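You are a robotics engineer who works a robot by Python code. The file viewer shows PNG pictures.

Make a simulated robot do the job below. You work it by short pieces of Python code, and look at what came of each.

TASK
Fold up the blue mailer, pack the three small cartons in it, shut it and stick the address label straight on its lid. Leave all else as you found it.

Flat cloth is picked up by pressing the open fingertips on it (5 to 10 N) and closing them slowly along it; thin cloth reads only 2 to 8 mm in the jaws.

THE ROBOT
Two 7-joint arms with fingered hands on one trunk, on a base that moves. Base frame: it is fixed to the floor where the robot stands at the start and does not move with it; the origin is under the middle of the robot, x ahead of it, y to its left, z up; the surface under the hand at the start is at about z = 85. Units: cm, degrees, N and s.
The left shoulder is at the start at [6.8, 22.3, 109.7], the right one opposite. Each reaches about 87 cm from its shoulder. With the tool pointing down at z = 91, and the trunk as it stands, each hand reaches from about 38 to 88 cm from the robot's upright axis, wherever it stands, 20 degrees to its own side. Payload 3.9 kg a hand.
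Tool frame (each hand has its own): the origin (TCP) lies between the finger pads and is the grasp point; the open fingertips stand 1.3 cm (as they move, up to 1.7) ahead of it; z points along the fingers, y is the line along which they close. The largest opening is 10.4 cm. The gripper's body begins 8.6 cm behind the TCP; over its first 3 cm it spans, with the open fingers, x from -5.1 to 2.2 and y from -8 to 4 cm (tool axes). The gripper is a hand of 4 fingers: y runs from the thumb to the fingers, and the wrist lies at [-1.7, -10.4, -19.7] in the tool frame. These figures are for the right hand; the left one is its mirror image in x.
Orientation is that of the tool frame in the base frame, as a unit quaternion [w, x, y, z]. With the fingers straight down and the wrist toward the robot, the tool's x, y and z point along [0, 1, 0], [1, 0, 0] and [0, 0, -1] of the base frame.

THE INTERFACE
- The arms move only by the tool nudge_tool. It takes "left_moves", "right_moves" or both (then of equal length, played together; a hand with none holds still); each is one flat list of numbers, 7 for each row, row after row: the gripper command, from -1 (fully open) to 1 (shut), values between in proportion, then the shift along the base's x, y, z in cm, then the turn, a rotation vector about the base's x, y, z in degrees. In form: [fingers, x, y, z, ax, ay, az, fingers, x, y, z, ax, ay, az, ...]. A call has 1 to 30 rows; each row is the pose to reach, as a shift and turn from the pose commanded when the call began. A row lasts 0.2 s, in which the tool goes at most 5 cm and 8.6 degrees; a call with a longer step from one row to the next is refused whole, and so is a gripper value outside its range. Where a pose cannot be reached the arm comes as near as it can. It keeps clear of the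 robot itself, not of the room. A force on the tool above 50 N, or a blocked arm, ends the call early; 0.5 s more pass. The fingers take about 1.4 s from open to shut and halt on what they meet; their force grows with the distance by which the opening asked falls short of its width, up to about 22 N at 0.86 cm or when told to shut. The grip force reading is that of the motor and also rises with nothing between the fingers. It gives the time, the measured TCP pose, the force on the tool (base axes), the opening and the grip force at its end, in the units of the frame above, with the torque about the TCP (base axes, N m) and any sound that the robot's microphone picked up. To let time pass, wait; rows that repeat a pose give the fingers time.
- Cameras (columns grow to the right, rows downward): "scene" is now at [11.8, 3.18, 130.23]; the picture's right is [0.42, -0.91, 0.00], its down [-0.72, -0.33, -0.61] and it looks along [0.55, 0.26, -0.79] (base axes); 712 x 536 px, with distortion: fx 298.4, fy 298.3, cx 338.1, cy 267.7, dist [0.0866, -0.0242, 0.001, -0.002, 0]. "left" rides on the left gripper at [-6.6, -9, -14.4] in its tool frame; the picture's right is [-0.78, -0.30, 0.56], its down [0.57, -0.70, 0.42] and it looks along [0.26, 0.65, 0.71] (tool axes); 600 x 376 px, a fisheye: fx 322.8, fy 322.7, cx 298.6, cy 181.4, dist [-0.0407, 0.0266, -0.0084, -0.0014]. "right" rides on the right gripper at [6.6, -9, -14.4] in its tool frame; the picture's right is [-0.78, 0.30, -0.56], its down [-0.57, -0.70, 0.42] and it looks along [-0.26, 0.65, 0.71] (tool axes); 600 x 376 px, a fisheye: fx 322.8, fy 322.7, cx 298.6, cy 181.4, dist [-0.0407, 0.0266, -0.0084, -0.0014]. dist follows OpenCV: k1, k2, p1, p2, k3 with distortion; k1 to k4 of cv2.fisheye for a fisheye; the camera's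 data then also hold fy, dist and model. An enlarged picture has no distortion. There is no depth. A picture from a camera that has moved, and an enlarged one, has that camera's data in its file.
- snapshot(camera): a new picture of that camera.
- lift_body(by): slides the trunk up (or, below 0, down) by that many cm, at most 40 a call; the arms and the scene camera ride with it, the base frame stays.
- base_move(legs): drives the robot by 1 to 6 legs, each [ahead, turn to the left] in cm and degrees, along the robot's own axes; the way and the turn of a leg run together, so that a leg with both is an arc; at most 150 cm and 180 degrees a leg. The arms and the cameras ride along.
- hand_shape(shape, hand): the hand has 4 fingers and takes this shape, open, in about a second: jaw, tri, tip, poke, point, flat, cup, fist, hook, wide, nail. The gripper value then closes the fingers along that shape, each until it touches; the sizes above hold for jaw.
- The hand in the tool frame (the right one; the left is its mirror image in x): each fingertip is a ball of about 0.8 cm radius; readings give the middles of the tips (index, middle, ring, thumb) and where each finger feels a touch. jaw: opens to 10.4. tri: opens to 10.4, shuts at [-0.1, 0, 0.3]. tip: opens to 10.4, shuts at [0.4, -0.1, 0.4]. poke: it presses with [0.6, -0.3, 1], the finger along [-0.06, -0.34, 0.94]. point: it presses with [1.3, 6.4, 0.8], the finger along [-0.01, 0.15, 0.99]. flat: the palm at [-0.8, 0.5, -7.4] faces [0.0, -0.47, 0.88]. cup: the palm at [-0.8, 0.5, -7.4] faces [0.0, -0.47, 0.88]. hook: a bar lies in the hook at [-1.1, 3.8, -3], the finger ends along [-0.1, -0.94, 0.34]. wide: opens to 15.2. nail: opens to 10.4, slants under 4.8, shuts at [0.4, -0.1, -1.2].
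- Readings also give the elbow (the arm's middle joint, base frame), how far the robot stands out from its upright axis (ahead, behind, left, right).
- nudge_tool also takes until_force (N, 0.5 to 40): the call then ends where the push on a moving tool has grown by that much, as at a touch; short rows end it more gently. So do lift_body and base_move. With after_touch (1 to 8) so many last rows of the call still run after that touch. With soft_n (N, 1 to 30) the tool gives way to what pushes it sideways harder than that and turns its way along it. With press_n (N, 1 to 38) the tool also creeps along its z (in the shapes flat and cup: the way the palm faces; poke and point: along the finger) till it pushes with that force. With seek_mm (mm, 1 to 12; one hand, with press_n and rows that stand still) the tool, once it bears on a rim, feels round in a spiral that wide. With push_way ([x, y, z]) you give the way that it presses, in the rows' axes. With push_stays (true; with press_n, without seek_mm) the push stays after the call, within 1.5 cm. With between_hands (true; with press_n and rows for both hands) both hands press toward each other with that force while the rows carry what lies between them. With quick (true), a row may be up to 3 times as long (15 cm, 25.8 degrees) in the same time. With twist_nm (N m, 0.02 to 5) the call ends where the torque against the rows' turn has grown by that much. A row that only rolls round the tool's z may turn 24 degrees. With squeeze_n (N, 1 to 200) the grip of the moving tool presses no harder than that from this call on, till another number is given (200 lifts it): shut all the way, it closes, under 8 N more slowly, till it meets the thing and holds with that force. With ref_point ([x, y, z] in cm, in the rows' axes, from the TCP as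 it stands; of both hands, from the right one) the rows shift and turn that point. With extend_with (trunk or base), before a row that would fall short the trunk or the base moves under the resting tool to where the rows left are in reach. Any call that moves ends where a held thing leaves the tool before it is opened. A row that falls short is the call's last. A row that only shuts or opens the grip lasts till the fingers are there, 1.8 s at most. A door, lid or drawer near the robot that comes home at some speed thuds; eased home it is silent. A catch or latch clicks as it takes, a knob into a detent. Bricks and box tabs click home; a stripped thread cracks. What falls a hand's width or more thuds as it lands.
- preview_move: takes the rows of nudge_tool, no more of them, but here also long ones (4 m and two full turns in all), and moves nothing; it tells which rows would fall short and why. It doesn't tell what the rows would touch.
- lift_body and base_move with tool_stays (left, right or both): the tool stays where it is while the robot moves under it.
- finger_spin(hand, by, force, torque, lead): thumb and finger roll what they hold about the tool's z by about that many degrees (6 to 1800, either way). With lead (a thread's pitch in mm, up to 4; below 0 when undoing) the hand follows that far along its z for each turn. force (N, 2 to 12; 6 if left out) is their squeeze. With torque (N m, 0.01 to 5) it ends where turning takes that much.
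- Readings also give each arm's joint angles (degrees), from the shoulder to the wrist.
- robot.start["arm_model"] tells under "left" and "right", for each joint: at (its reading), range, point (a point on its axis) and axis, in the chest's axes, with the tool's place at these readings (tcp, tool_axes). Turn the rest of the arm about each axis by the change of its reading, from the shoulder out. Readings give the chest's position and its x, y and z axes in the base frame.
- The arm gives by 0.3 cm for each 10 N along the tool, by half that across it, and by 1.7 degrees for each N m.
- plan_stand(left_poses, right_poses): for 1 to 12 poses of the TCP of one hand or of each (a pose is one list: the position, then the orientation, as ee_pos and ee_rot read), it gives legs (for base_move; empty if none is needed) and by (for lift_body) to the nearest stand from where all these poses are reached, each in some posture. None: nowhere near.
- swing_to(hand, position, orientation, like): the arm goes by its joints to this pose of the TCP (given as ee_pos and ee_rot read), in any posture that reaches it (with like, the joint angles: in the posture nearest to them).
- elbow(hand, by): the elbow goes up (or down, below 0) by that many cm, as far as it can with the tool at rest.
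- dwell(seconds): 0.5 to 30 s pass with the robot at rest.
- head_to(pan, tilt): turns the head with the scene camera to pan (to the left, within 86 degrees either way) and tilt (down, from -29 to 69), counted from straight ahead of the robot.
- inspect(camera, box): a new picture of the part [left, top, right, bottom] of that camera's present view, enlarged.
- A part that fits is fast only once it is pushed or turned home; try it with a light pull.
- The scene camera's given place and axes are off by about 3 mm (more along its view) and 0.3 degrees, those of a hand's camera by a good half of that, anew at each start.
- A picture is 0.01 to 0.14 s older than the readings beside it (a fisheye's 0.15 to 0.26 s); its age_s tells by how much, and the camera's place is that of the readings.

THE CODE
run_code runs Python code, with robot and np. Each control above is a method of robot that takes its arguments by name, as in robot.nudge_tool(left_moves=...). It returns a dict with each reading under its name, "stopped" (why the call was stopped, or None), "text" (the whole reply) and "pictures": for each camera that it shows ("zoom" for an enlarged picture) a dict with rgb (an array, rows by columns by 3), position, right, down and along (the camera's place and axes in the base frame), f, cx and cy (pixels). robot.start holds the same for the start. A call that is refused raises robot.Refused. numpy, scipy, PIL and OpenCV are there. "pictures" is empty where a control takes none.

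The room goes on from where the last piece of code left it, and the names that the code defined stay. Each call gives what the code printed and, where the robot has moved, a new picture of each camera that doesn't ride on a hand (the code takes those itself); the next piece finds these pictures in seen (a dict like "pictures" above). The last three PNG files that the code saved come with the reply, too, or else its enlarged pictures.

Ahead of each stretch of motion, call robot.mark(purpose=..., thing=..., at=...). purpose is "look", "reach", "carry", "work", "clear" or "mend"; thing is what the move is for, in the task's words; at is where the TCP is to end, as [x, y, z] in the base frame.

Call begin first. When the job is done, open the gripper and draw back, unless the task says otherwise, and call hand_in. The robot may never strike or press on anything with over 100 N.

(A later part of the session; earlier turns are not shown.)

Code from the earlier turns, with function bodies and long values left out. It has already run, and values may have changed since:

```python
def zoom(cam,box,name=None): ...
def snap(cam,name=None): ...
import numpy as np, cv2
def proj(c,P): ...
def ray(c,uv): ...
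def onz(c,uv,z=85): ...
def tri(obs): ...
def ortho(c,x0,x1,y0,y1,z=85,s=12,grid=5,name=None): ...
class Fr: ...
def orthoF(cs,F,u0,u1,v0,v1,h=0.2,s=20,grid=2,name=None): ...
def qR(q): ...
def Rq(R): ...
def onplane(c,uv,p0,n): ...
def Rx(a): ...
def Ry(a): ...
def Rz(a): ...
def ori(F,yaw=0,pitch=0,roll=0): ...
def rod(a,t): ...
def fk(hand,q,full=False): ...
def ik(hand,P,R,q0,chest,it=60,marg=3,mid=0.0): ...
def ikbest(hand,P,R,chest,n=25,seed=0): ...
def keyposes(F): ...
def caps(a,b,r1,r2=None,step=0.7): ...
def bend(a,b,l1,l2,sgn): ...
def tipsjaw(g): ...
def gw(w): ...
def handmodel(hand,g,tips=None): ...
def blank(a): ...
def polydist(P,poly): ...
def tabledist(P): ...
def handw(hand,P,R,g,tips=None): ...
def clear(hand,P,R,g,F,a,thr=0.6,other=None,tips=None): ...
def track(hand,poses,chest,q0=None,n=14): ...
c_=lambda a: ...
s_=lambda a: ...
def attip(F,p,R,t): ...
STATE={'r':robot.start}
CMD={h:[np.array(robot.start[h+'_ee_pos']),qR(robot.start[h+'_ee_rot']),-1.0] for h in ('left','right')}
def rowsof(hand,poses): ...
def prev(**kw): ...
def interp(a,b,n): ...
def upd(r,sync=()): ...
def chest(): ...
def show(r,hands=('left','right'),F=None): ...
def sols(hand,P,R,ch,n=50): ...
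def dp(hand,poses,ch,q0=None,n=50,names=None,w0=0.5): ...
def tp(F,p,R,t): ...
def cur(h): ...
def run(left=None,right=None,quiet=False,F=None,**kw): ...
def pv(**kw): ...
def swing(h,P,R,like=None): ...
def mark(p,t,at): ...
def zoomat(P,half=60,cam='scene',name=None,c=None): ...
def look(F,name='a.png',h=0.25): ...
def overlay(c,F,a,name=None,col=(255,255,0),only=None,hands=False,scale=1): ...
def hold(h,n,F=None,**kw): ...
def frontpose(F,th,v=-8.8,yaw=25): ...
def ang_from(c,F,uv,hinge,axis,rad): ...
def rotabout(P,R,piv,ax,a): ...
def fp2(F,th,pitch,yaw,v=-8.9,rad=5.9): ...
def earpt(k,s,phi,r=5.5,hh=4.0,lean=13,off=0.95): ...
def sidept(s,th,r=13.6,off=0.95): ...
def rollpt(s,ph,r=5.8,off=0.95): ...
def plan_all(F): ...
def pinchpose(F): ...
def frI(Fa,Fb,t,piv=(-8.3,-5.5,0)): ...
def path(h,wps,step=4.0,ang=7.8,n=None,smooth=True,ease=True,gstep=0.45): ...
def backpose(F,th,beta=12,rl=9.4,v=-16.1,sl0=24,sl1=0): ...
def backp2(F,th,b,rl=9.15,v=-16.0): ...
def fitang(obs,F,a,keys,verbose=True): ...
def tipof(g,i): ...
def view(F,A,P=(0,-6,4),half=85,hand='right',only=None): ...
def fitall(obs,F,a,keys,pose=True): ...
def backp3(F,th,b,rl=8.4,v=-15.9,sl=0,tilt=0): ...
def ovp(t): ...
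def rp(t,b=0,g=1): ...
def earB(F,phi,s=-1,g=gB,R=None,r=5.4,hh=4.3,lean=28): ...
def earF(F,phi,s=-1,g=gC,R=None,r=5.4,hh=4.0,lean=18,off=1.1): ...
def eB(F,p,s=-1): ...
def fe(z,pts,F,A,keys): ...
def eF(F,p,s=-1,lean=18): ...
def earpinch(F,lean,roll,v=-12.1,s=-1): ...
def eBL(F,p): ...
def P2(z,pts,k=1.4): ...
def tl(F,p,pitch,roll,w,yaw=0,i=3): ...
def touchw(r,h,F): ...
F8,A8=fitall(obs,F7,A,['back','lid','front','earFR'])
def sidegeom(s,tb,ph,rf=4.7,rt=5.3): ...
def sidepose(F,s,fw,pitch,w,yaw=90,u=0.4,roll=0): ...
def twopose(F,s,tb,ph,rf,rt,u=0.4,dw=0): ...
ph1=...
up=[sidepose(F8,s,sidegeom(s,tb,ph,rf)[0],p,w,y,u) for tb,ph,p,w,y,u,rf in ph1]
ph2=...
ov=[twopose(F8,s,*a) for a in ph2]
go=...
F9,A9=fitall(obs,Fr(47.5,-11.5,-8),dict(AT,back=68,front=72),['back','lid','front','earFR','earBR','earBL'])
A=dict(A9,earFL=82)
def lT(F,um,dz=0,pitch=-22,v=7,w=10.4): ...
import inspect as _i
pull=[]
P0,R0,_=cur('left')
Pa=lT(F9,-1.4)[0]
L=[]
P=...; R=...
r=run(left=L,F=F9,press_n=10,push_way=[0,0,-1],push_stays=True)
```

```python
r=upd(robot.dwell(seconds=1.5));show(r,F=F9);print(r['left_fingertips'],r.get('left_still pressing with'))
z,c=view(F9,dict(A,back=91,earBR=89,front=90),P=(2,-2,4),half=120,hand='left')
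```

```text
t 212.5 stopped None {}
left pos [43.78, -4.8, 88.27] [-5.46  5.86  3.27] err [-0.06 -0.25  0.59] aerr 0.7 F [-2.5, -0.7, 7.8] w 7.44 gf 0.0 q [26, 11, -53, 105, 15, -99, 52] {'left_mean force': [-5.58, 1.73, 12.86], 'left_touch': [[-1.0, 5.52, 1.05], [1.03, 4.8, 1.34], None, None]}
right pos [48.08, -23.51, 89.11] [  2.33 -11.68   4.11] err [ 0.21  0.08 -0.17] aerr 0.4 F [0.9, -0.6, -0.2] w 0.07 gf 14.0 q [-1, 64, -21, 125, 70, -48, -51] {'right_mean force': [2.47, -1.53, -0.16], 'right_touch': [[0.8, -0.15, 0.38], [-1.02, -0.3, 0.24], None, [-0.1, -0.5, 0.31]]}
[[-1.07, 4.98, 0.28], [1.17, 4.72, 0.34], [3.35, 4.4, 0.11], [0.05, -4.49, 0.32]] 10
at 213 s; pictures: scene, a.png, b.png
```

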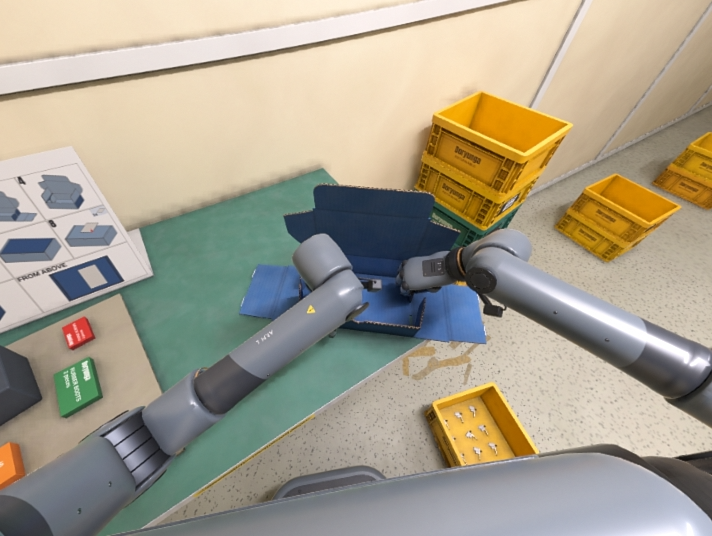

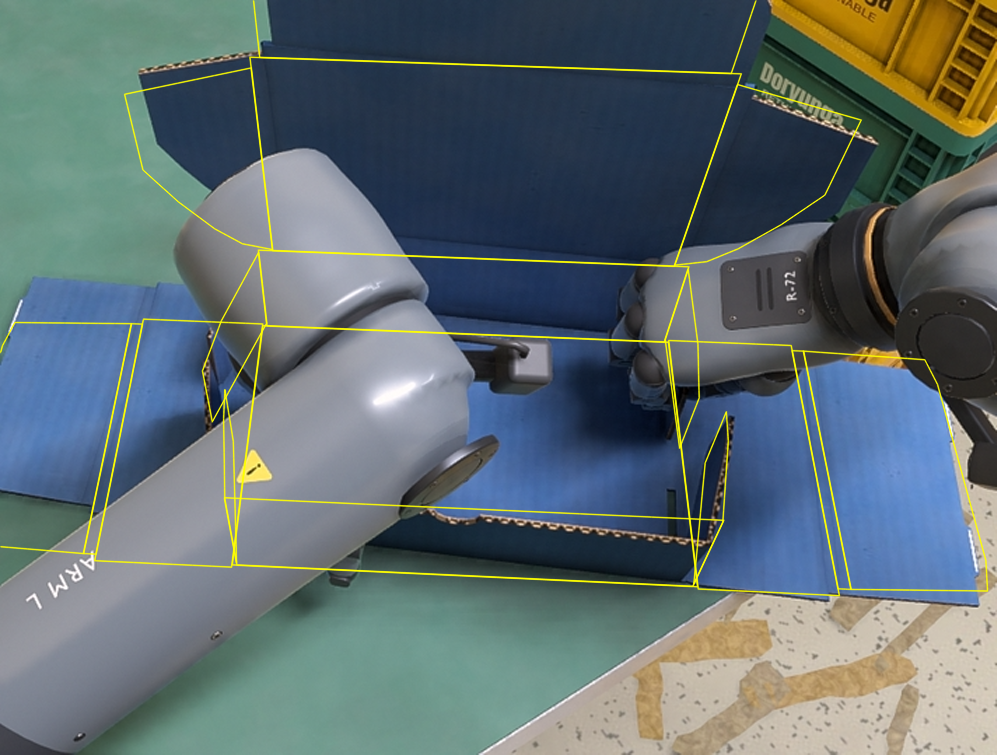

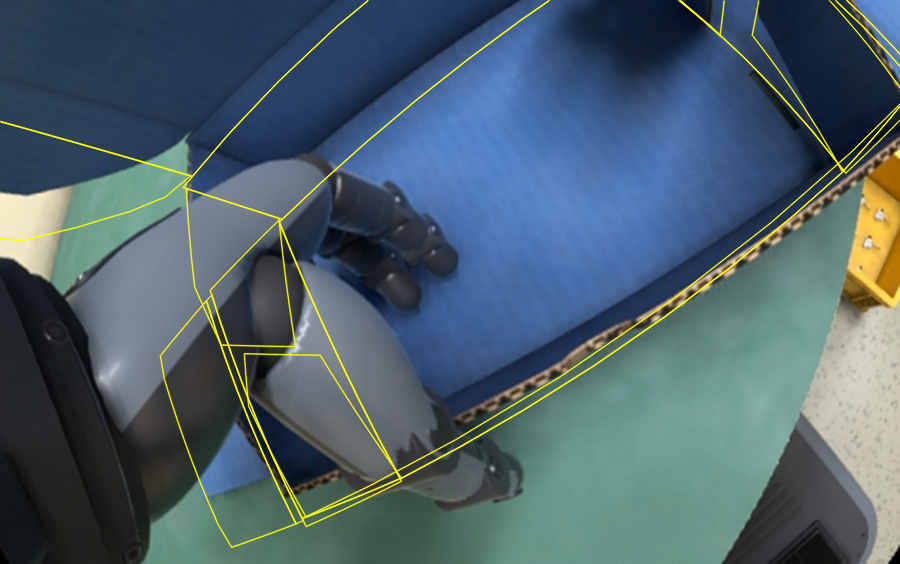

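```python
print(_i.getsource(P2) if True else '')
obs=P2(z,[((979,604),'innerR',(-7.35,-27.25)),((829,600),'sideR',(-8,-19.5)),((33,277),'innerL',(7.35,27.25)),((158,283),'sideL',(8,19.5)),((710,543),'front',(-15.15,-11.95)),((139,73),'flapL',(27.6,17.4)),((877,142),'flapR',(27.6,-17.4)),((731,417),'earFR',(-13.4,-19.4))],1.4)
F10,A10=fitall(obs,F9,dict(A,back=91,earBR=89,front=80),['front','back','earFR'])
z,c=view(F10,A10,P=(2,-2,4),half=120,hand='left')
show(r,F=F10)
```

```text
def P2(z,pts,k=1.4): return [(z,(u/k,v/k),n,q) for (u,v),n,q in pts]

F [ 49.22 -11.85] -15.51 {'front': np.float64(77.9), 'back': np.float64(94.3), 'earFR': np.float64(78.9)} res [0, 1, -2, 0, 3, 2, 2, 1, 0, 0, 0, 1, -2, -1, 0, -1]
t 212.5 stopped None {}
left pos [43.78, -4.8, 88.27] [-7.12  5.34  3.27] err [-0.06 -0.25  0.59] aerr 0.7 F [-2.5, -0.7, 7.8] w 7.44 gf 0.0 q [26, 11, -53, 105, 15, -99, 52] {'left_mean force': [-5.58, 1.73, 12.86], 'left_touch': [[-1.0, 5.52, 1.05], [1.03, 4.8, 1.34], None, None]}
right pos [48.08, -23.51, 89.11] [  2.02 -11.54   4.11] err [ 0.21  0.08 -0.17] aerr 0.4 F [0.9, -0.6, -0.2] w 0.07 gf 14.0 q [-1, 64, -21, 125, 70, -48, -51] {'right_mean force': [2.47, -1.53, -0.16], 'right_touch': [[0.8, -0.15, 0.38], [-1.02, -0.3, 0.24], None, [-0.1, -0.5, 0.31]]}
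at 213 s; pictures: a.png, b.png
```

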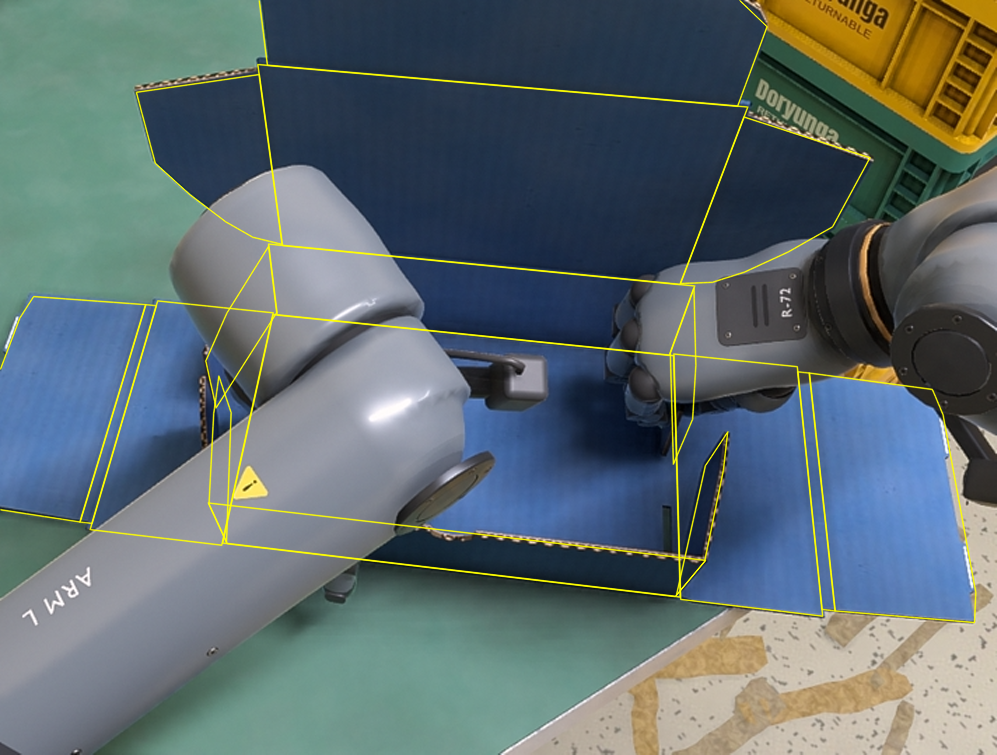

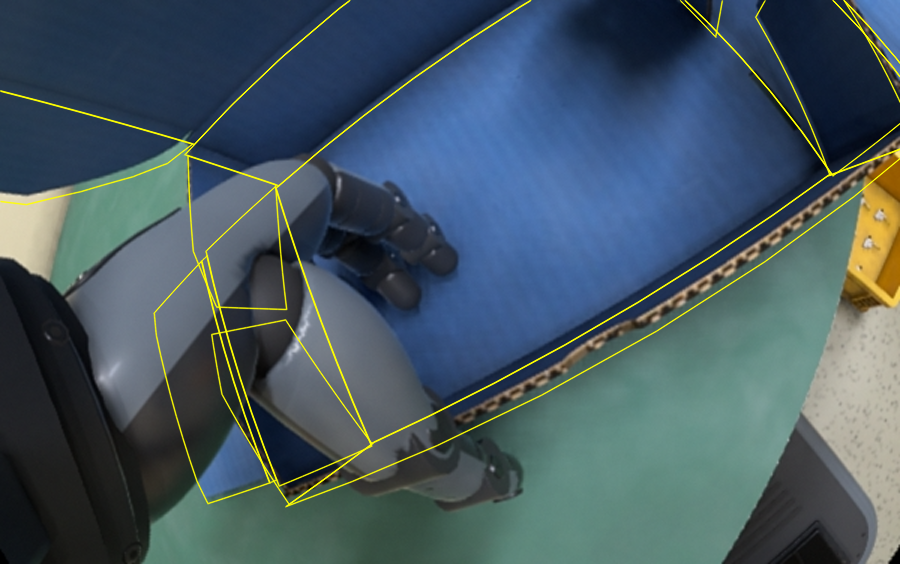

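```python
upd(r,('left',))
P0,R0,g0=cur('left')
for du in (0,1,1.4,1.8):
    for fr in (79,90):
        print(du,fr,clear('left',P0+F10.R@[du,0,0],R0,g0,F10,dict(A10,front=fr,back=92,lid=5),1.0))
pv(left=[(P0+F10.R@[du,0,0],R0,g0) for du in (0.5,1,1.5,1.8)])
```

```text
0 79 ['floor/middle 0.3', 'front/thumbM -0.1', 'table/middle 0.5']
0 90 ['floor/middle 0.3', 'table/middle 0.5']
1 79 ['floor/middle 0.3', 'front/thumbM -0.8', 'table/middle 0.5']
1 90 ['floor/middle 0.3', 'front/thumbM 0.2', 'table/middle 0.5']
1.4 79 ['floor/middle 0.3', 'front/thumbM -1.1', 'table/middle 0.5']
1.4 90 ['floor/middle 0.3', 'front/thumbM -0.2', 'table/middle 0.5']
1.8 79 ['floor/middle 0.3', 'front/thumbM -1.0', 'table/middle 0.5']
1.8 90 ['floor/middle 0.3', 'front/thumbM -0.5', 'table/middle 0.5']
left 4 ['every row is in reach']
at 213 s; pictures: scene
```

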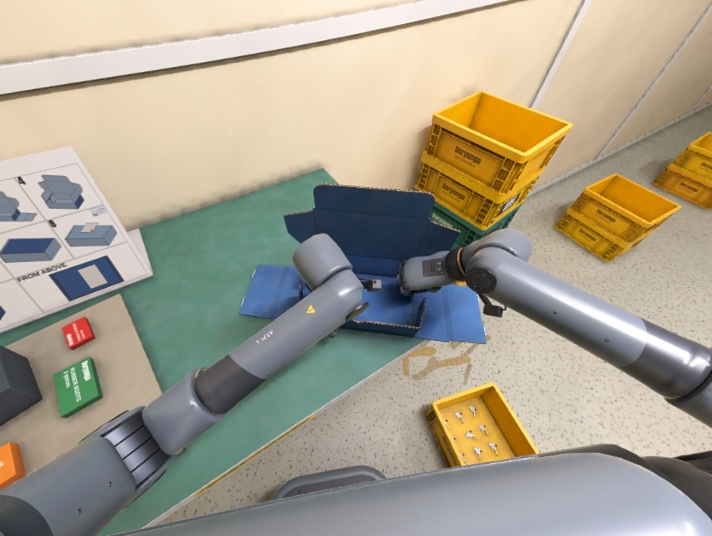

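```python
L=[(P0+F10.R@[du,0,-0.35],R0,g0) for du in (0.3,0.7,1.1,1.5,1.6,1.6)]
mark('work','blue mailer: front wall upright',L[-1][0])
r=run(left=L,F=F10,press_n=8,push_way=[0,0,-1],push_stays=True)
z,c=view(F10,dict(A10,front=90),P=(2,-2,4),half=120,hand='right')
```

```text
t 213.2 stopped stopped in row 1 (left hand): the held thing left the tool; the commanded pose is now the measured one {}
left pos [43.91, -4.91, 88.17] [-6.97  5.27  3.17] err [0. 0. 0.] aerr 0.0 F [0.1, 0.4, 1.7] w 7.68 gf 0.1 q [26, 11, -53, 106, 15, -99, 52] {'left_touch': [[-0.75, 5.4, 1.13], None, None, [-0.18, -3.76, -2.86]]}
right pos [48.11, -23.47, 89.11] [  2.04 -11.49   4.11] err [ 0.24  0.12 -0.17] aerr 0.4 F [0.7, 0.0, 0.0] w 0.07 gf 13.4 q [-1, 64, -21, 125, 70, -49, -51] {'right_touch': [[0.8, -0.11, 0.28], [-0.96, -0.37, 0.23], None, [-0.1, -0.49, 0.25]]}
at 213 s; pictures: scene, a.png, b.png
```

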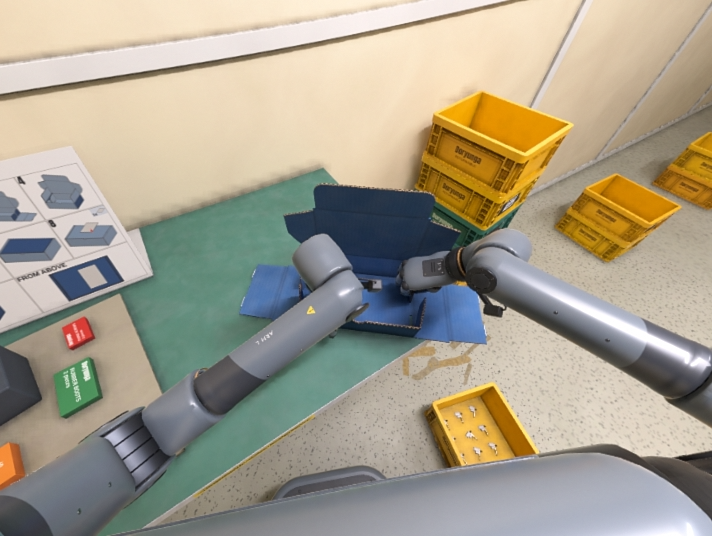

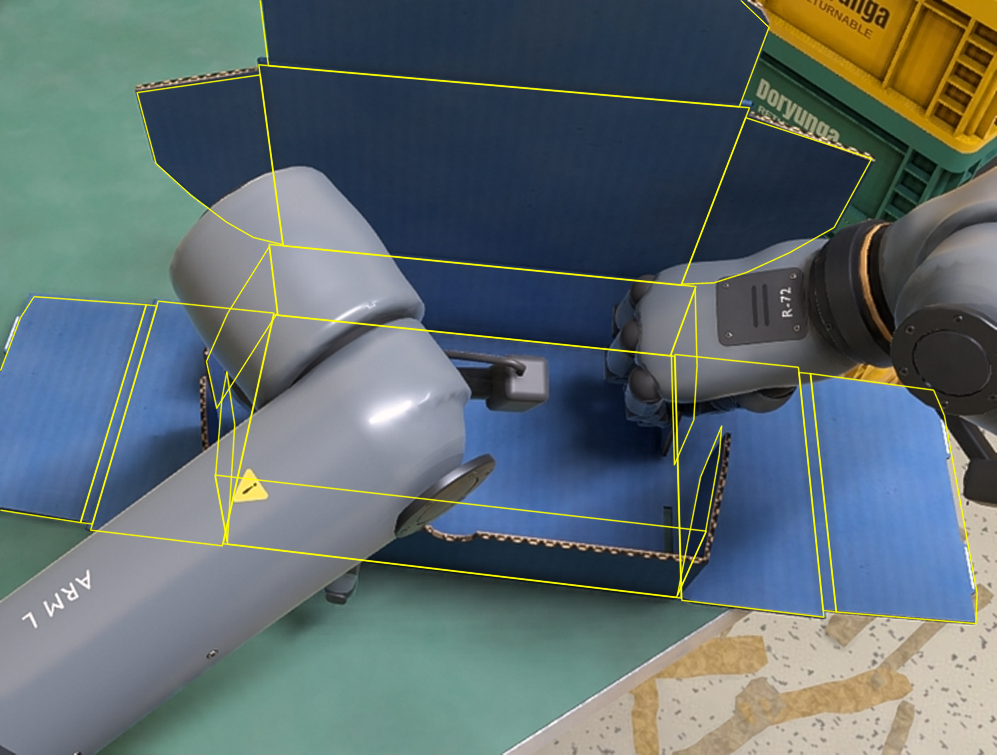

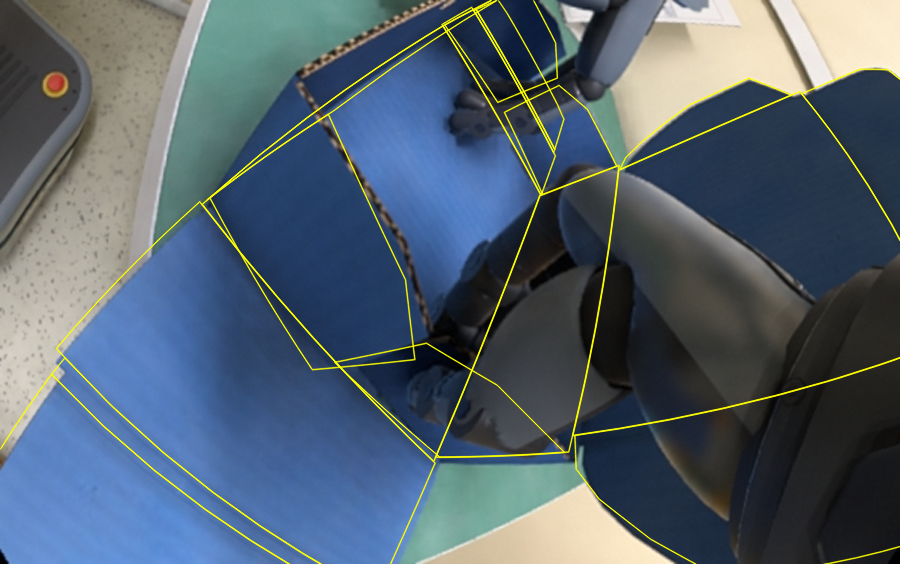

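```python
L=[(P0+F10.R@[du,0,-0.4],R0,g0) for du in (0.3,0.7,1.1,1.5,1.6,1.6)]
r=run(left=L,F=F10,press_n=8,push_way=[0,0,-1],push_stays=True)
z,c=view(F10,dict(A10,front=90),P=(2,-2,4),half=120,hand='right')
```

```text
t 214.9 stopped None {}
left pos [45.28, -5.15, 88.15] [-5.58  5.4   3.15] err [0. 0. 0.] aerr 0.0 F [-4.2, 0.9, 8.2] w 7.05 gf 0.1 q [27, 10, -52, 102, 16, -98, 51] {'left_touch': [[-0.76, 4.83, 1.19], [1.31, 4.51, 1.32], None, [-0.21, -3.81, -3.19]]}
right pos [48.08, -23.48, 89.11] [  2.01 -11.51   4.11] err [ 0.21  0.11 -0.17] aerr 0.4 F [2.0, -1.1, 0.2] w 0.05 gf 13.5 q [-1, 64, -21, 125, 70, -48, -51] {'right_touch': [[0.81, -0.1, 0.34], [-1.02, -0.27, 0.26], None, [-0.05, -0.45, 0.32]]}
at 215 s; pictures: scene, a.png, b.png
```

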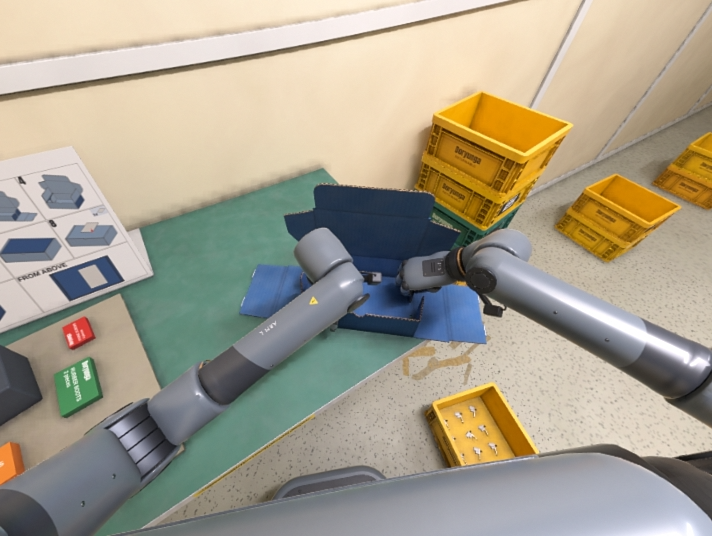

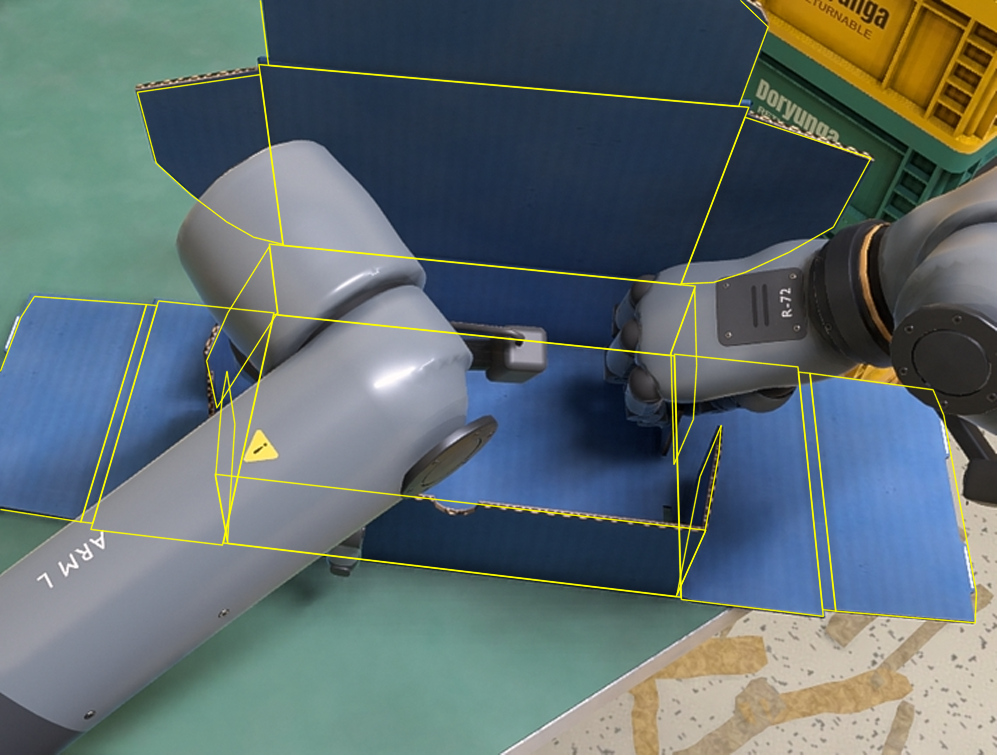

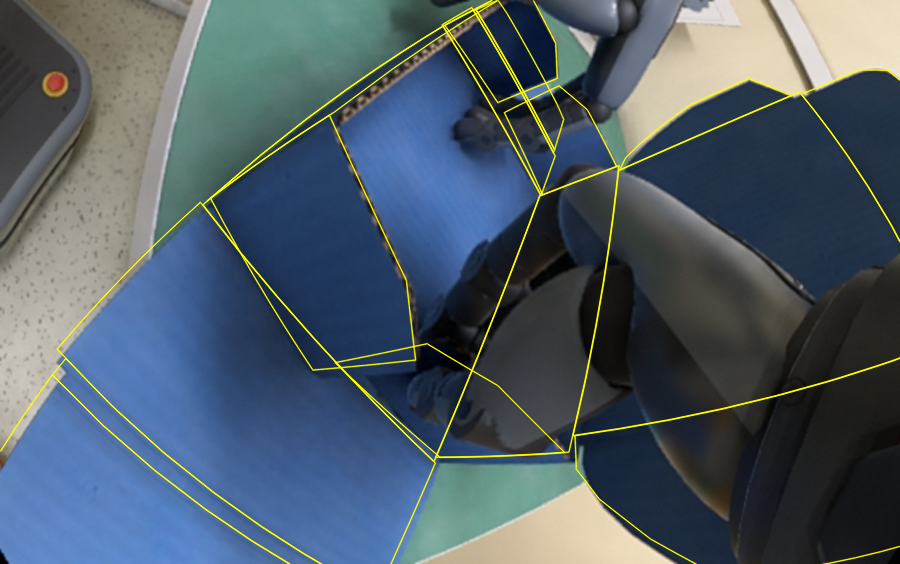

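```python
r=upd(robot.dwell(seconds=28));show(r,F=F10)
# plan the release of the right hand and the way to the right side wall
def plan_right(F,A):
    st0=sidepose(F,-1,(25.7,-2.7),40,10.4,62,u=2.5)
    return st0
print(np.round(F10.l(np.array([42.5,-35.4,85])),1))
print([ (np.round(F8.l(p[0]),1).tolist(),round(p[2],2)) for p in go])
print(F8.o,F8.a)
```

```text
t 242.9 stopped None {}
left pos [45.37, -5.17, 88.24] [-5.49  5.41  3.24] err [ 0.09 -0.02  0.09] aerr 0.3 F [-1.3, 1.0, 7.7] w 7.35 gf 0.0 q [27, 10, -52, 102, 16, -98, 51] {'left_mean force': [-1.28, 0.58, 7.8], 'left_touch': [[-0.79, 4.84, 1.13], None, None, [-0.33, -3.69, -3.23]]}
right pos [48.07, -23.48, 89.13] [  2.   -11.51   4.13] err [ 0.2   0.11 -0.15] aerr 0.4 F [0.5, -1.2, 0.3] w 0.0 gf 13.5 q [-1, 64, -21, 125, 70, -48, -51] {'right_mean force': [0.96, -1.28, 0.2], 'right_touch': [[0.81, -0.12, 0.12], [-1.06, -0.42, 0.21], None, [-0.12, -0.48, 0.3]]}
[ -0.2 -24.5   0. ]
[([2.0, -11.7, 4.5], 0.71), ([1.9, -11.7, 5.4], 0.29), ([1.4, -12.0, 9.7], 0.12), ([0.9, -12.8, 10.6], -0.06), ([0.5, -15.7, 10.1], -0.24), ([0.1, -19.8, 9.2], -0.41), ([-0.3, -24.0, 8.1], -0.59), ([-0.5, -27.1, 6.8], -0.75), ([-0.6, -30.0, 4.6], -0.83), ([-0.7, -32.5, 1.7], -0.91), ([-0.7, -33.7, -1.5], -0.99), ([-0.7, -33.0, -5.2], -1.0), ([-0.8, -31.3, -6.2], -1.0), ([-0.7, -29.5, -6.3], -1.0)]
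[ 47.16953998 -10.84456349  85.        ] -1.6129032186843404
at 243 s; pictures: scene
```

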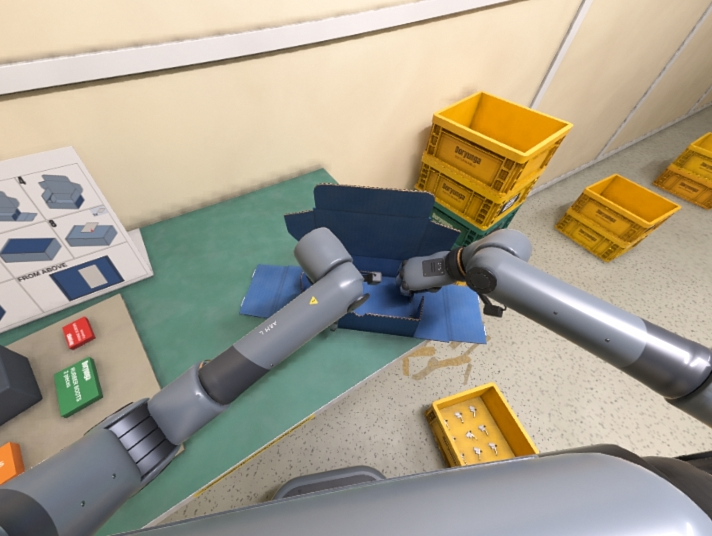

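```python
def mkup(F,s,ph1): return [sidepose(F,s,sidegeom(s,tb,ph,rf)[0],pi,w,yaw,u) for tb,ph,pi,w,yaw,u,rf in ph1]
def mkov(F,s,ph2): return [twopose(F,s,tb,ph,rf,rt) for tb,ph,rf,rt in ph2]
print(max(np.linalg.norm(a[0]-b[0]) for a,b in zip(mkup(F8,-1,ph1),up)),max(np.linalg.norm(a[0]-b[0]) for a,b in zip(mkov(F8,-1,ph2),ov)))
A10.update(front=90,back=88,lid=4,earBR=86,earFR=80)
oth=handw('left',*cur('left'))
for yaw in (62,75,90,105):
  for u in (-3,0,2.5,4.5):
    p=sidepose(F10,-1,(26.0,-2.0),40,10.4,yaw,u=u)
    print(yaw,u,np.round(p[0],1),clear('right',*p,F10,A10,1.5))
```

```text
0.0 0.0
62 -3 [ 35.2 -38.9  79.4] ['innerR/indexP -0.5']
62 0 [ 38.1 -39.7  79.4] ['innerR/indexP -0.7', 'table/middle 0.9']
62 2.5 [ 40.5 -40.3  79.4] ['innerR/indexP -0.7', 'table/index 0.2']
62 4.5 [ 42.5 -40.9  79.4] ['innerR/indexP -0.7', 'table/index 1.5']
75 -3 [ 36.  -39.7  79.4] ['innerR/indexM -0.2']
75 0 [ 38.9 -40.5  79.4] ['innerR/indexM -0.3', 'table/middle 0.9']
75 2.5 [ 41.3 -41.2  79.4] ['innerR/indexM -0.3', 'table/index 0.5']
75 4.5 [ 43.2 -41.7  79.4] ['innerR/indexM -0.3']
90 -3 [ 37.  -40.5  79.4] ['innerR/ringM -0.6', 'table/ring 1.2']
90 0 [ 39.9 -41.3  79.4] ['innerR/ringM -0.6', 'table/middle 0.9']
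90 2.5 [ 42.3 -42.   79.4] ['innerR/ringM -0.6', 'table/index 1.1']
90 4.5 [ 44.2 -42.5  79.4] ['innerR/ringM -0.4']
105 -3 [ 38.2 -40.9  79.4] ['innerR/ringM -0.8', 'table/ring 0.6']
105 0 [ 41.1 -41.7  79.4] ['innerR/ringM -0.8', 'table/middle 0.9']
105 2.5 [ 43.5 -42.4  79.4] ['innerR/ringM -0.8']
105 4.5 [ 45.5 -42.9  79.4] ['innerR/ringM -0.6']
at 243 s; pictures: none, as the robot has not moved
```

```python
ph1b=[(-5,0,40,10.4,75,-3.5,5.7),(3,2,41,10.4,75,-3.3,5.6),(12,9,43,10.0,76,-2.8,5.3),(22,16,46,9.2,78,-2.2,5.0),(32,22,49,8.3,80,-1.6,4.8),(43,26,52,7.5,82,-1.0,4.7),(54,30,55,6.8,84,-0.5,4.7),(65,33,58,6.3,86,0,4.7),(76,37,60,6.1,88,0.2,4.7),(85,41,60,6.1,90,0.2,4.7)]
up=mkup(F10,-1,ph1b);ov=[twopose(F10,-1,tb,ph,rf,rt,u=0.2) for tb,ph,rf,rt in ph2]
Pr,Rr,_=cur('right');pl=F10.l(Pr)
st0=sidepose(F10,-1,(26.0,-3.0),40,10.4,75,u=-3.5)
wp=[(Pr+[0,0,1.2],Rr,0.2),(F10.w((1.2,-12.0,9.8)),ori(F10,88,2,-16),0.1),(F10.w((0.3,-14.5,10.6)),ori(F10,86,6,-12),-0.15),(F10.w((-2.5,-24,8.3)),ori(F10,80,22,-4),-0.6),
    sidepose(F10,-1,(30.0,1.8),36,10.0,76,u=-3.5),sidepose(F10,-1,(29.0,-2.7),40,10.4,75,u=-3.5),st0]
CMD['right'][2]=0.2
go=path('right',wp)
CMD['right'][2]=1.0
for p in go: print(np.round(F10.l(p[0]),1),round(p[2],2),clear('right',*p,F10,A10,0.9,other=oth))
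for p,q in zip(up,ph1b): print(q[:2],np.round(F10.l(p[0]),1),clear('right',*p,F10,dict(A10,sideR=q[0],rollR=q[1]),0.5,other=oth))
for p,q in zip(ov,ph2): print(q[:2],np.round(F10.l(p[0]),1),round(p[2],2),clear('right',*p,F10,dict(A10,sideR=q[0],rollR=q[1],earFR=90,earBR=90),0.5,other=oth))
pv(right=go+up);pv(right=go[::3]+up[::2]+ov)
```

```text
[  1.8 -11.7   7. ] 0.17 []
[  0.9 -12.6  10.2] 0.0 []
[ -0.4 -16.6  10.4] -0.25 []
[ -1.6 -20.7   9.5] -0.44 []
[ -2.7 -24.5   8.1] -0.61 []
[ -3.9 -28.4   6. ] -0.71 []
[ -5.  -32.2   3.1] -0.8 []
[ -5.7 -34.3  -0.2] -0.89 []
[ -5.8 -34.1  -4.5] -0.97 []
[ -5.8 -32.6  -6.4] -1.0 []
[ -5.8 -30.4  -6.6] -1.0 ['innerR/ringM 0.5']
(-5, 0) [ -5.8 -30.1  -5.6] ['innerR/indexM -0.9']
(3, 2) [ -5.6 -30.2  -3.6] ['innerR/ringM -0.9']
(12, 9) [ -5.  -29.4  -0.9] ['innerR/indexM -0.7']
(22, 16) [ -4.1 -27.8   1.9] ['innerR/indexM -0.4']
(32, 22) [ -3.3 -25.8   4.3] ['innerR/index -0.1']
(43, 26) [ -2.5 -23.5   6.3] ['innerR/index -0.1']
(54, 30) [ -1.9 -20.8   8. ] ['innerR/index -0.1']
(65, 33) [ -1.3 -18.1   9. ] ['innerR/index 0.0']
(76, 37) [ -1.  -15.2   9.4] ['innerR/index 0.1']
(85, 41) [ -0.9 -13.    9.3] ['innerR/middle 0.1']
(90, 47) [ -0.9 -11.5   8.9] -0.14 ['sideR/thumb 0.3', 'innerR/middle 0.1']
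(90, 58) [ -0.9 -11.1   8.7] -0.13 ['sideR/thumb 0.2', 'innerR/middle 0.1']
(90, 69) [ -0.9 -10.8   8.3] -0.11 ['earFR/thumb 0.5', 'sideR/thumb 0.2', 'innerR/middle 0.1']
(90, 80) [ -0.9 -10.5   7.9] -0.07 ['earFR/thumb 0.5', 'sideR/thumb 0.2', 'innerR/middle 0.1']
(90, 91) [ -0.9 -10.3   7.5] -0.03 ['earFR/thumb 0.5', 'sideR/thumb 0.2', 'innerR/middle 0.1']
(90, 102) [ -0.9 -10.2   7. ] 0.02 ['earFR/thumb 0.4', 'sideR/thumb 0.2', 'innerR/middle 0.1']
(90, 113) [ -0.9 -10.2   6.4] 0.07 ['earFR/thumb 0.4', 'sideR/thumb 0.2', 'innerR/middle 0.1']
(90, 124) [ -0.9 -10.2   5.9] 0.14 ['earFR/thumb 0.4', 'sideR/thumb 0.1', 'innerR/middle 0.1']
(90, 135) [ -0.9 -10.4   5.3] 0.23 ['earFR/thumb 0.4', 'sideR/thumb 0.1', 'innerR/index 0.1']
(90, 146) [ -0.9 -10.6   4.7] 0.34 ['earFR/thumb 0.4', 'sideR/thumb 0.1', 'innerR/index 0.1']
(90, 157) [ -0.9 -11.    4.1] 0.47 ['earFR/thumb 0.4', 'sideR/thumb 0.1', 'innerR/index 0.1']
(90, 168) [ -0.9 -11.4   3.6] 0.62 ['earFR/thumb 0.4', 'sideR/thumb 0.1', 'innerR/index 0.1']
(90, 180) [ -0.9 -11.8   3.2] 0.81 ['earFR/thumb 0.4', 'sideR/thumb 0.1', 'innerR/index 0.1']
right 21 ['every row is in reach']
right 22 ['every row is in reach']
at 243 s; pictures: scene
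```

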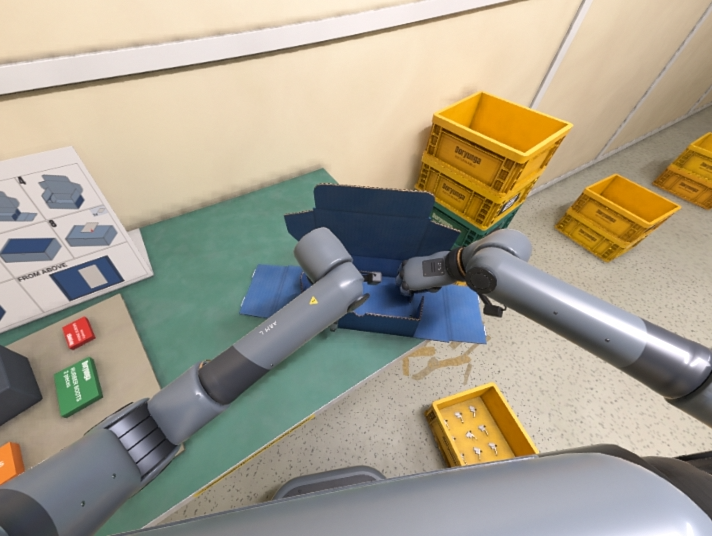

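```python
mark('reach','blue mailer: right side wall',st0[0])
P,R,_=cur('right')
r=run(right=[(P,R,0.2)],F=F10,quiet=True)
print(r['stopped'],r['right_width'])
r=run(right=go,F=F10)
z,c=view(F10,A10,P=(2,-6,4),half=120,hand='right')
```

```text
None 4.09
t 248.1 stopped None {}
left pos [45.33, -5.16, 88.22] [-5.53  5.41  3.22] err [ 0.05 -0.01  0.07] aerr 0.3 F [-0.3, -0.3, 8.1] w 7.46 gf 0.1 q [27, 10, -52, 102, 16, -98, 51] {'left_touch': [[-0.83, 4.87, 1.16], [1.3, 4.42, 1.27], None, [-0.22, -3.77, -3.21]]}
right pos [35.42, -39.42, 78.28] [ -5.92 -30.26  -6.72] err [-0.06  0.17 -0.17] aerr 0.1 F [-0.2, 0.4, 0.3] w 9.65 gf 0.0 q [-18, 40, 15, 76, 124, -83, -106] {}
at 249 s; pictures: scene, a.png, b.png
```

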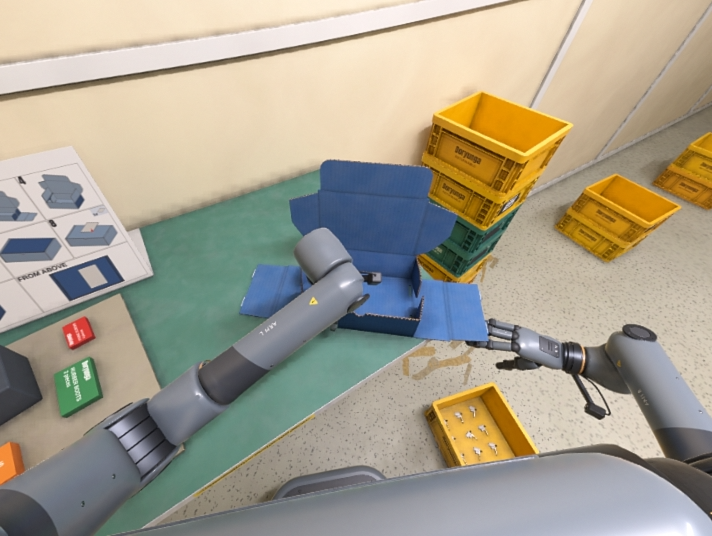

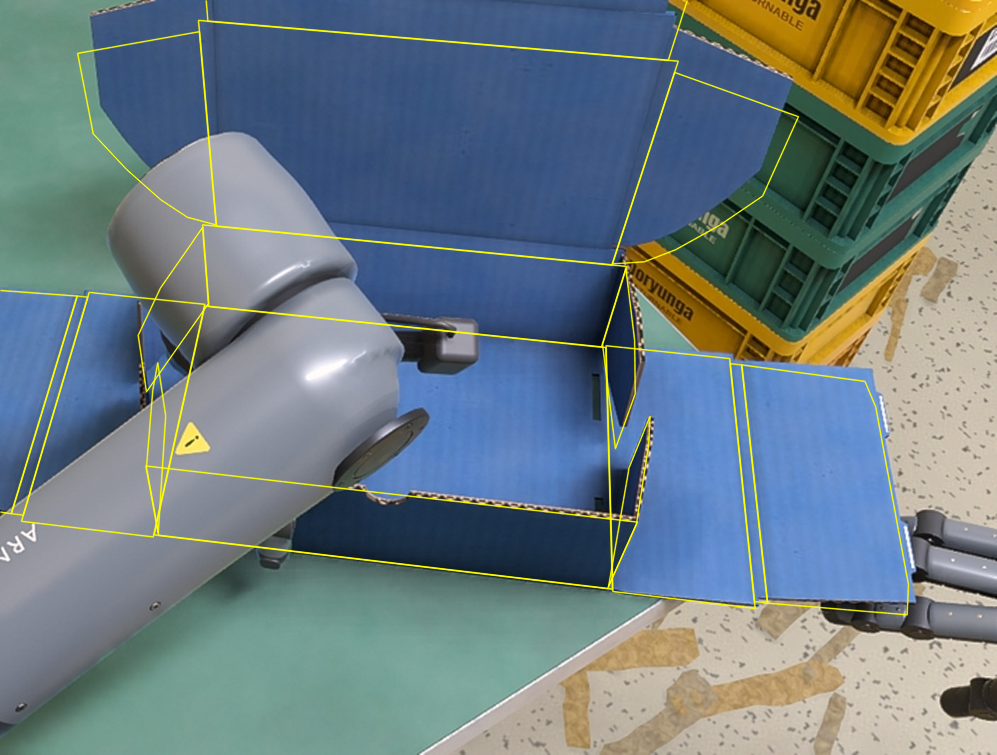

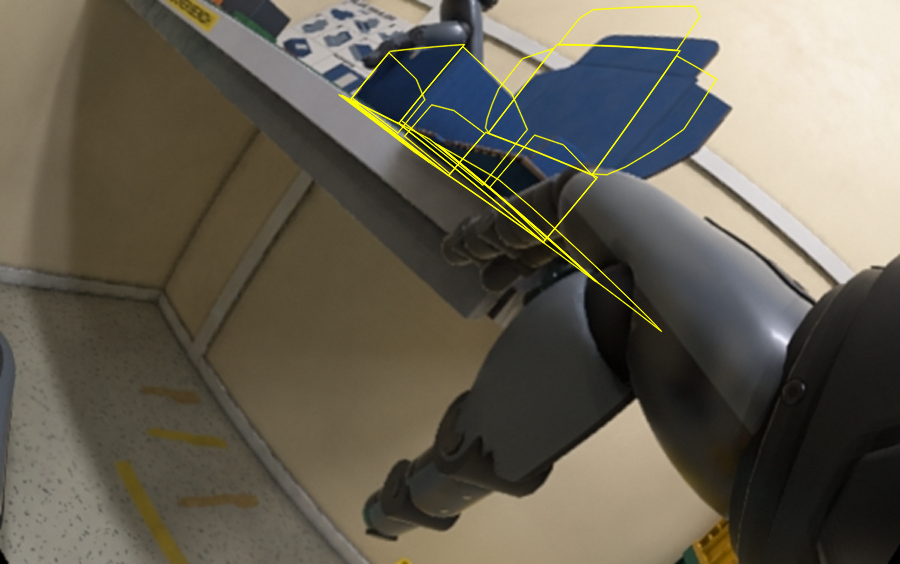

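```python
obs=P2(z,[((91,15),'flapL',(27.6,17.4)),((794,77),'flapR',(27.6,-17.4)),((622,250),'earBR',(14.95,-11.95)),((644,355),'earBR',(14.65,-16.8)),((626,425),'earBR',(13.4,-19.4)),((615,248),'lid',(15.15,-11.15)),((914,600),'innerR',(-7.35,-27.25)),((873,369),'innerR',(7.35,-27.25)),((755,605),'sideR',(-8,-19.5)),((730,353),'sideR',(8,-19.5))],1.4)
_,A11=fitall(obs,F10,A10,['back','lid','earBR','sideR','rollR'],pose=False)
z,c=view(F10,A11,P=(4,-8,6),half=90,hand='left')
```

```text
F [ 49.22 -11.85] -15.51 {'back': np.float64(91.2), 'lid': np.float64(-15.7), 'earBR': np.float64(85.7), 'sideR': np.float64(2.9), 'rollR': np.float64(4.8)} res [1, 2, -4, 0, 2, 17, -7, -5, 6, -16, -2, 16, 1, 2, -1, -1, 1, 0, 0, 1]
at 252 s; pictures: a.png, b.png
```

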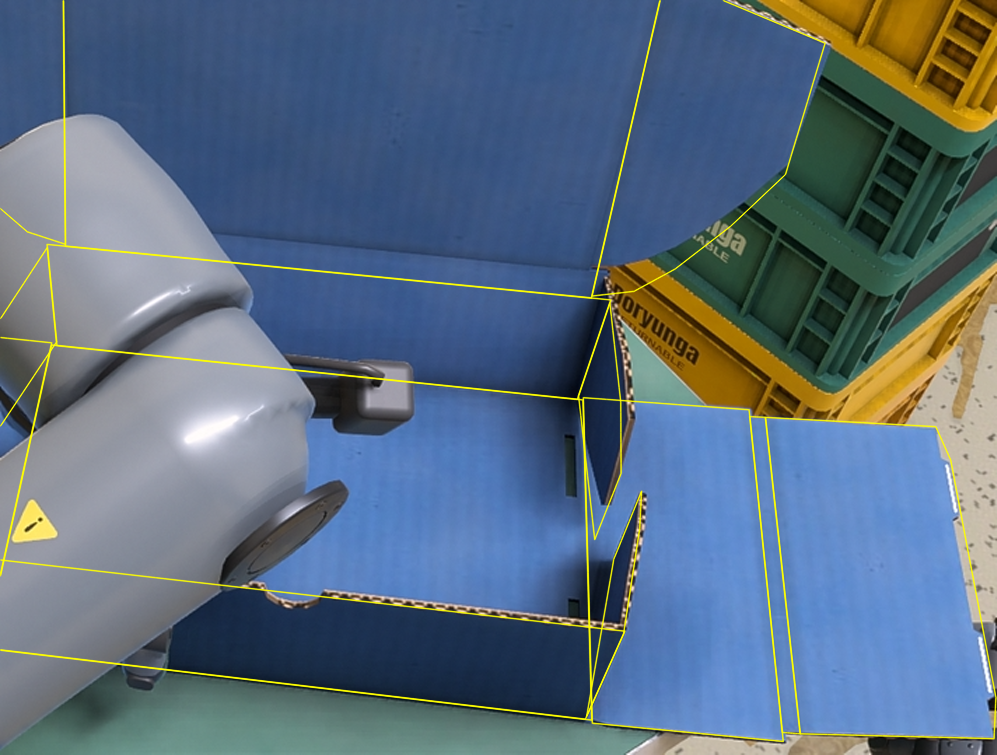

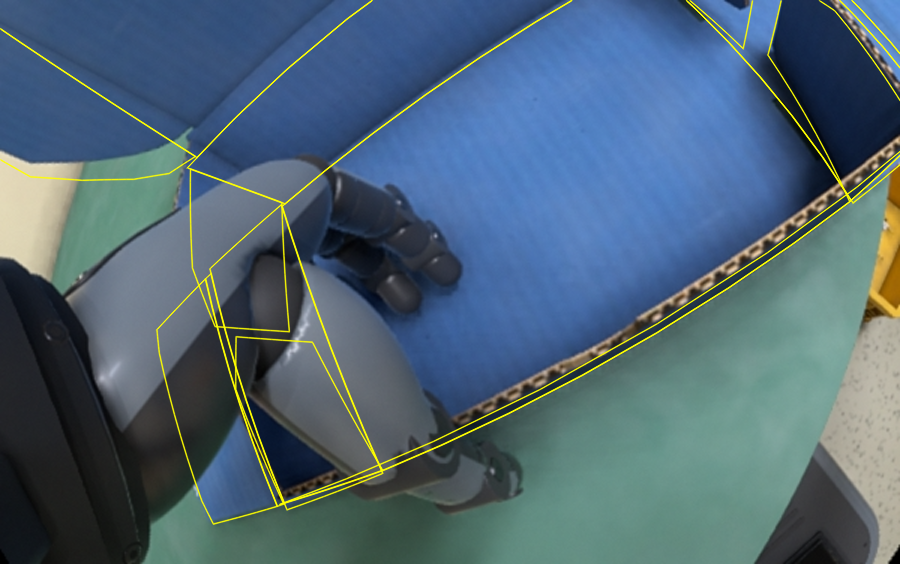

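```python
obs=P2(z,[((828,42),'flapR',(27.6,-17.4)),((606,270),'earBR',(14.95,-11.95)),((634,415),'earBR',(13.4,-19.4)),((604,503),'earBR',(8.15,-19.4)),((594,268),'lid',(15.15,-11.15))],1.4)
_,A11=fitall(obs,F10,dict(A11,back=80,lid=0),['back','lid','earBR'],pose=False)
overlay(z,F10,A11,'a.png',scale=1.4)
```

```text
F [ 49.22 -11.85] -15.51 {'back': np.float64(75.9), 'lid': np.float64(9.4), 'earBR': np.float64(84.7)} res [-1, 0, 1, 1, -2, -2, 2, 4, -4, -1]
at 252 s; pictures: a.png
```

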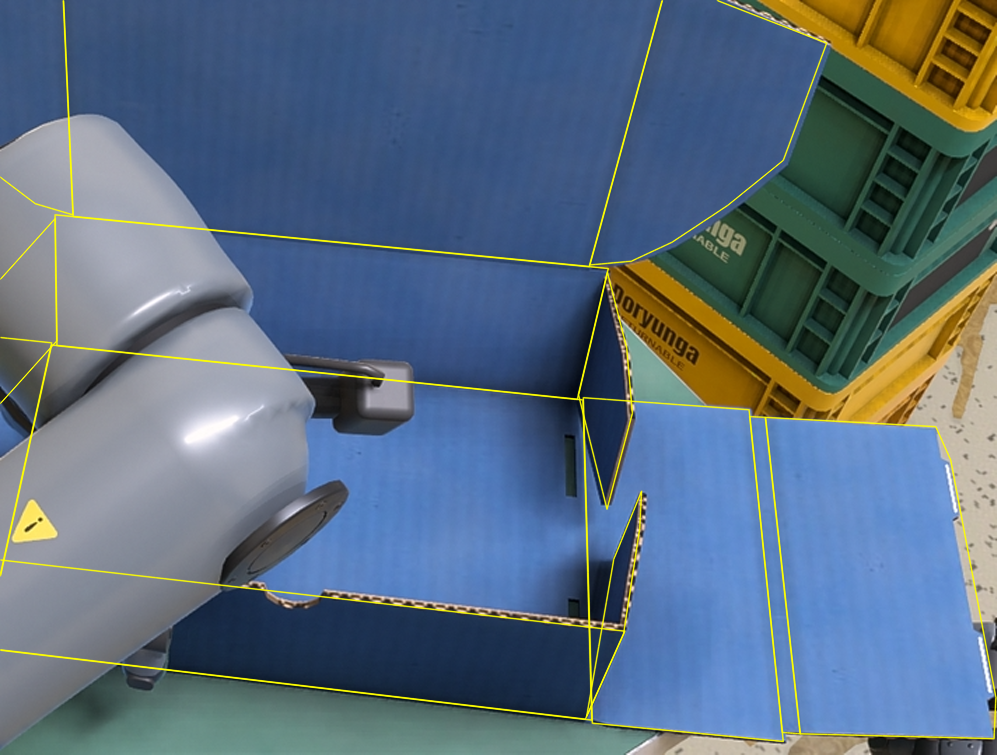

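```python
mark('work','blue mailer: hold the floor down',STATE['r']['left_ee_pos'])
upd(STATE['r'],('left',));CMD['left'][0][2]-=0.0
r=run(left=[(CMD['left'][0]-[0,0,0.4],CMD['left'][1],CMD['left'][2])]*2,press_n=13,push_way=[0,0,-1],push_stays=True,F=F10)
mark('work','blue mailer: right side wall up',up[-1][0])
r=run(right=up[:7],F=F10,squeeze_n=8)
z,c=view(F10,dict(A11,sideR=54,rollR=30),P=(2,-10,6),half=90,hand='left')
```

```text
t 252.4 stopped None {}
left pos [45.5, -5.3, 87.89] [-5.33  5.32  2.89] err [0. 0. 0.] aerr 0.0 F [-0.9, 1.0, 15.1] w 7.4 gf 0.1 q [27, 10, -52, 102, 15, -97, 52] {'left_touch': [[-0.84, 4.63, 1.24], [1.32, 4.4, 1.33], None, [-0.16, -3.76, -3.26]]}
right pos [35.42, -39.44, 78.31] [ -5.92 -30.27  -6.69] err [-0.06  0.15 -0.14] aerr 0.1 F [0.0, -0.5, -0.6] w 9.67 gf 0.1 q [-18, 40, 15, 76, 124, -83, -106] {'right_touch': [None, [-1.07, 7.22, -4.41], None, None]}
t 254.3 stopped None {}
left pos [45.59, -5.39, 88.03] [-5.22  5.25  3.03] err [ 0.09 -0.09  0.14] aerr 0.2 F [0.6, 0.5, 12.5] w 7.34 gf 0.0 q [27, 10, -52, 102, 16, -97, 51] {'left_touch': [[-0.85, 4.83, 1.16], None, None, [-0.28, -3.64, -3.28]]}
right pos [41.93, -31.24, 92.88] [ -1.84 -20.63   7.88] err [ 0.09  0.16 -0.12] aerr 0.4 F [-0.1, -1.6, -0.5] w 8.87 gf 8.2 q [-14, 41, 16, 92, 135, -84, -91] {'right_touch': [[1.54, 5.0, 1.32], None, None, None]}
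at 255 s; pictures: scene, a.png, b.png
```

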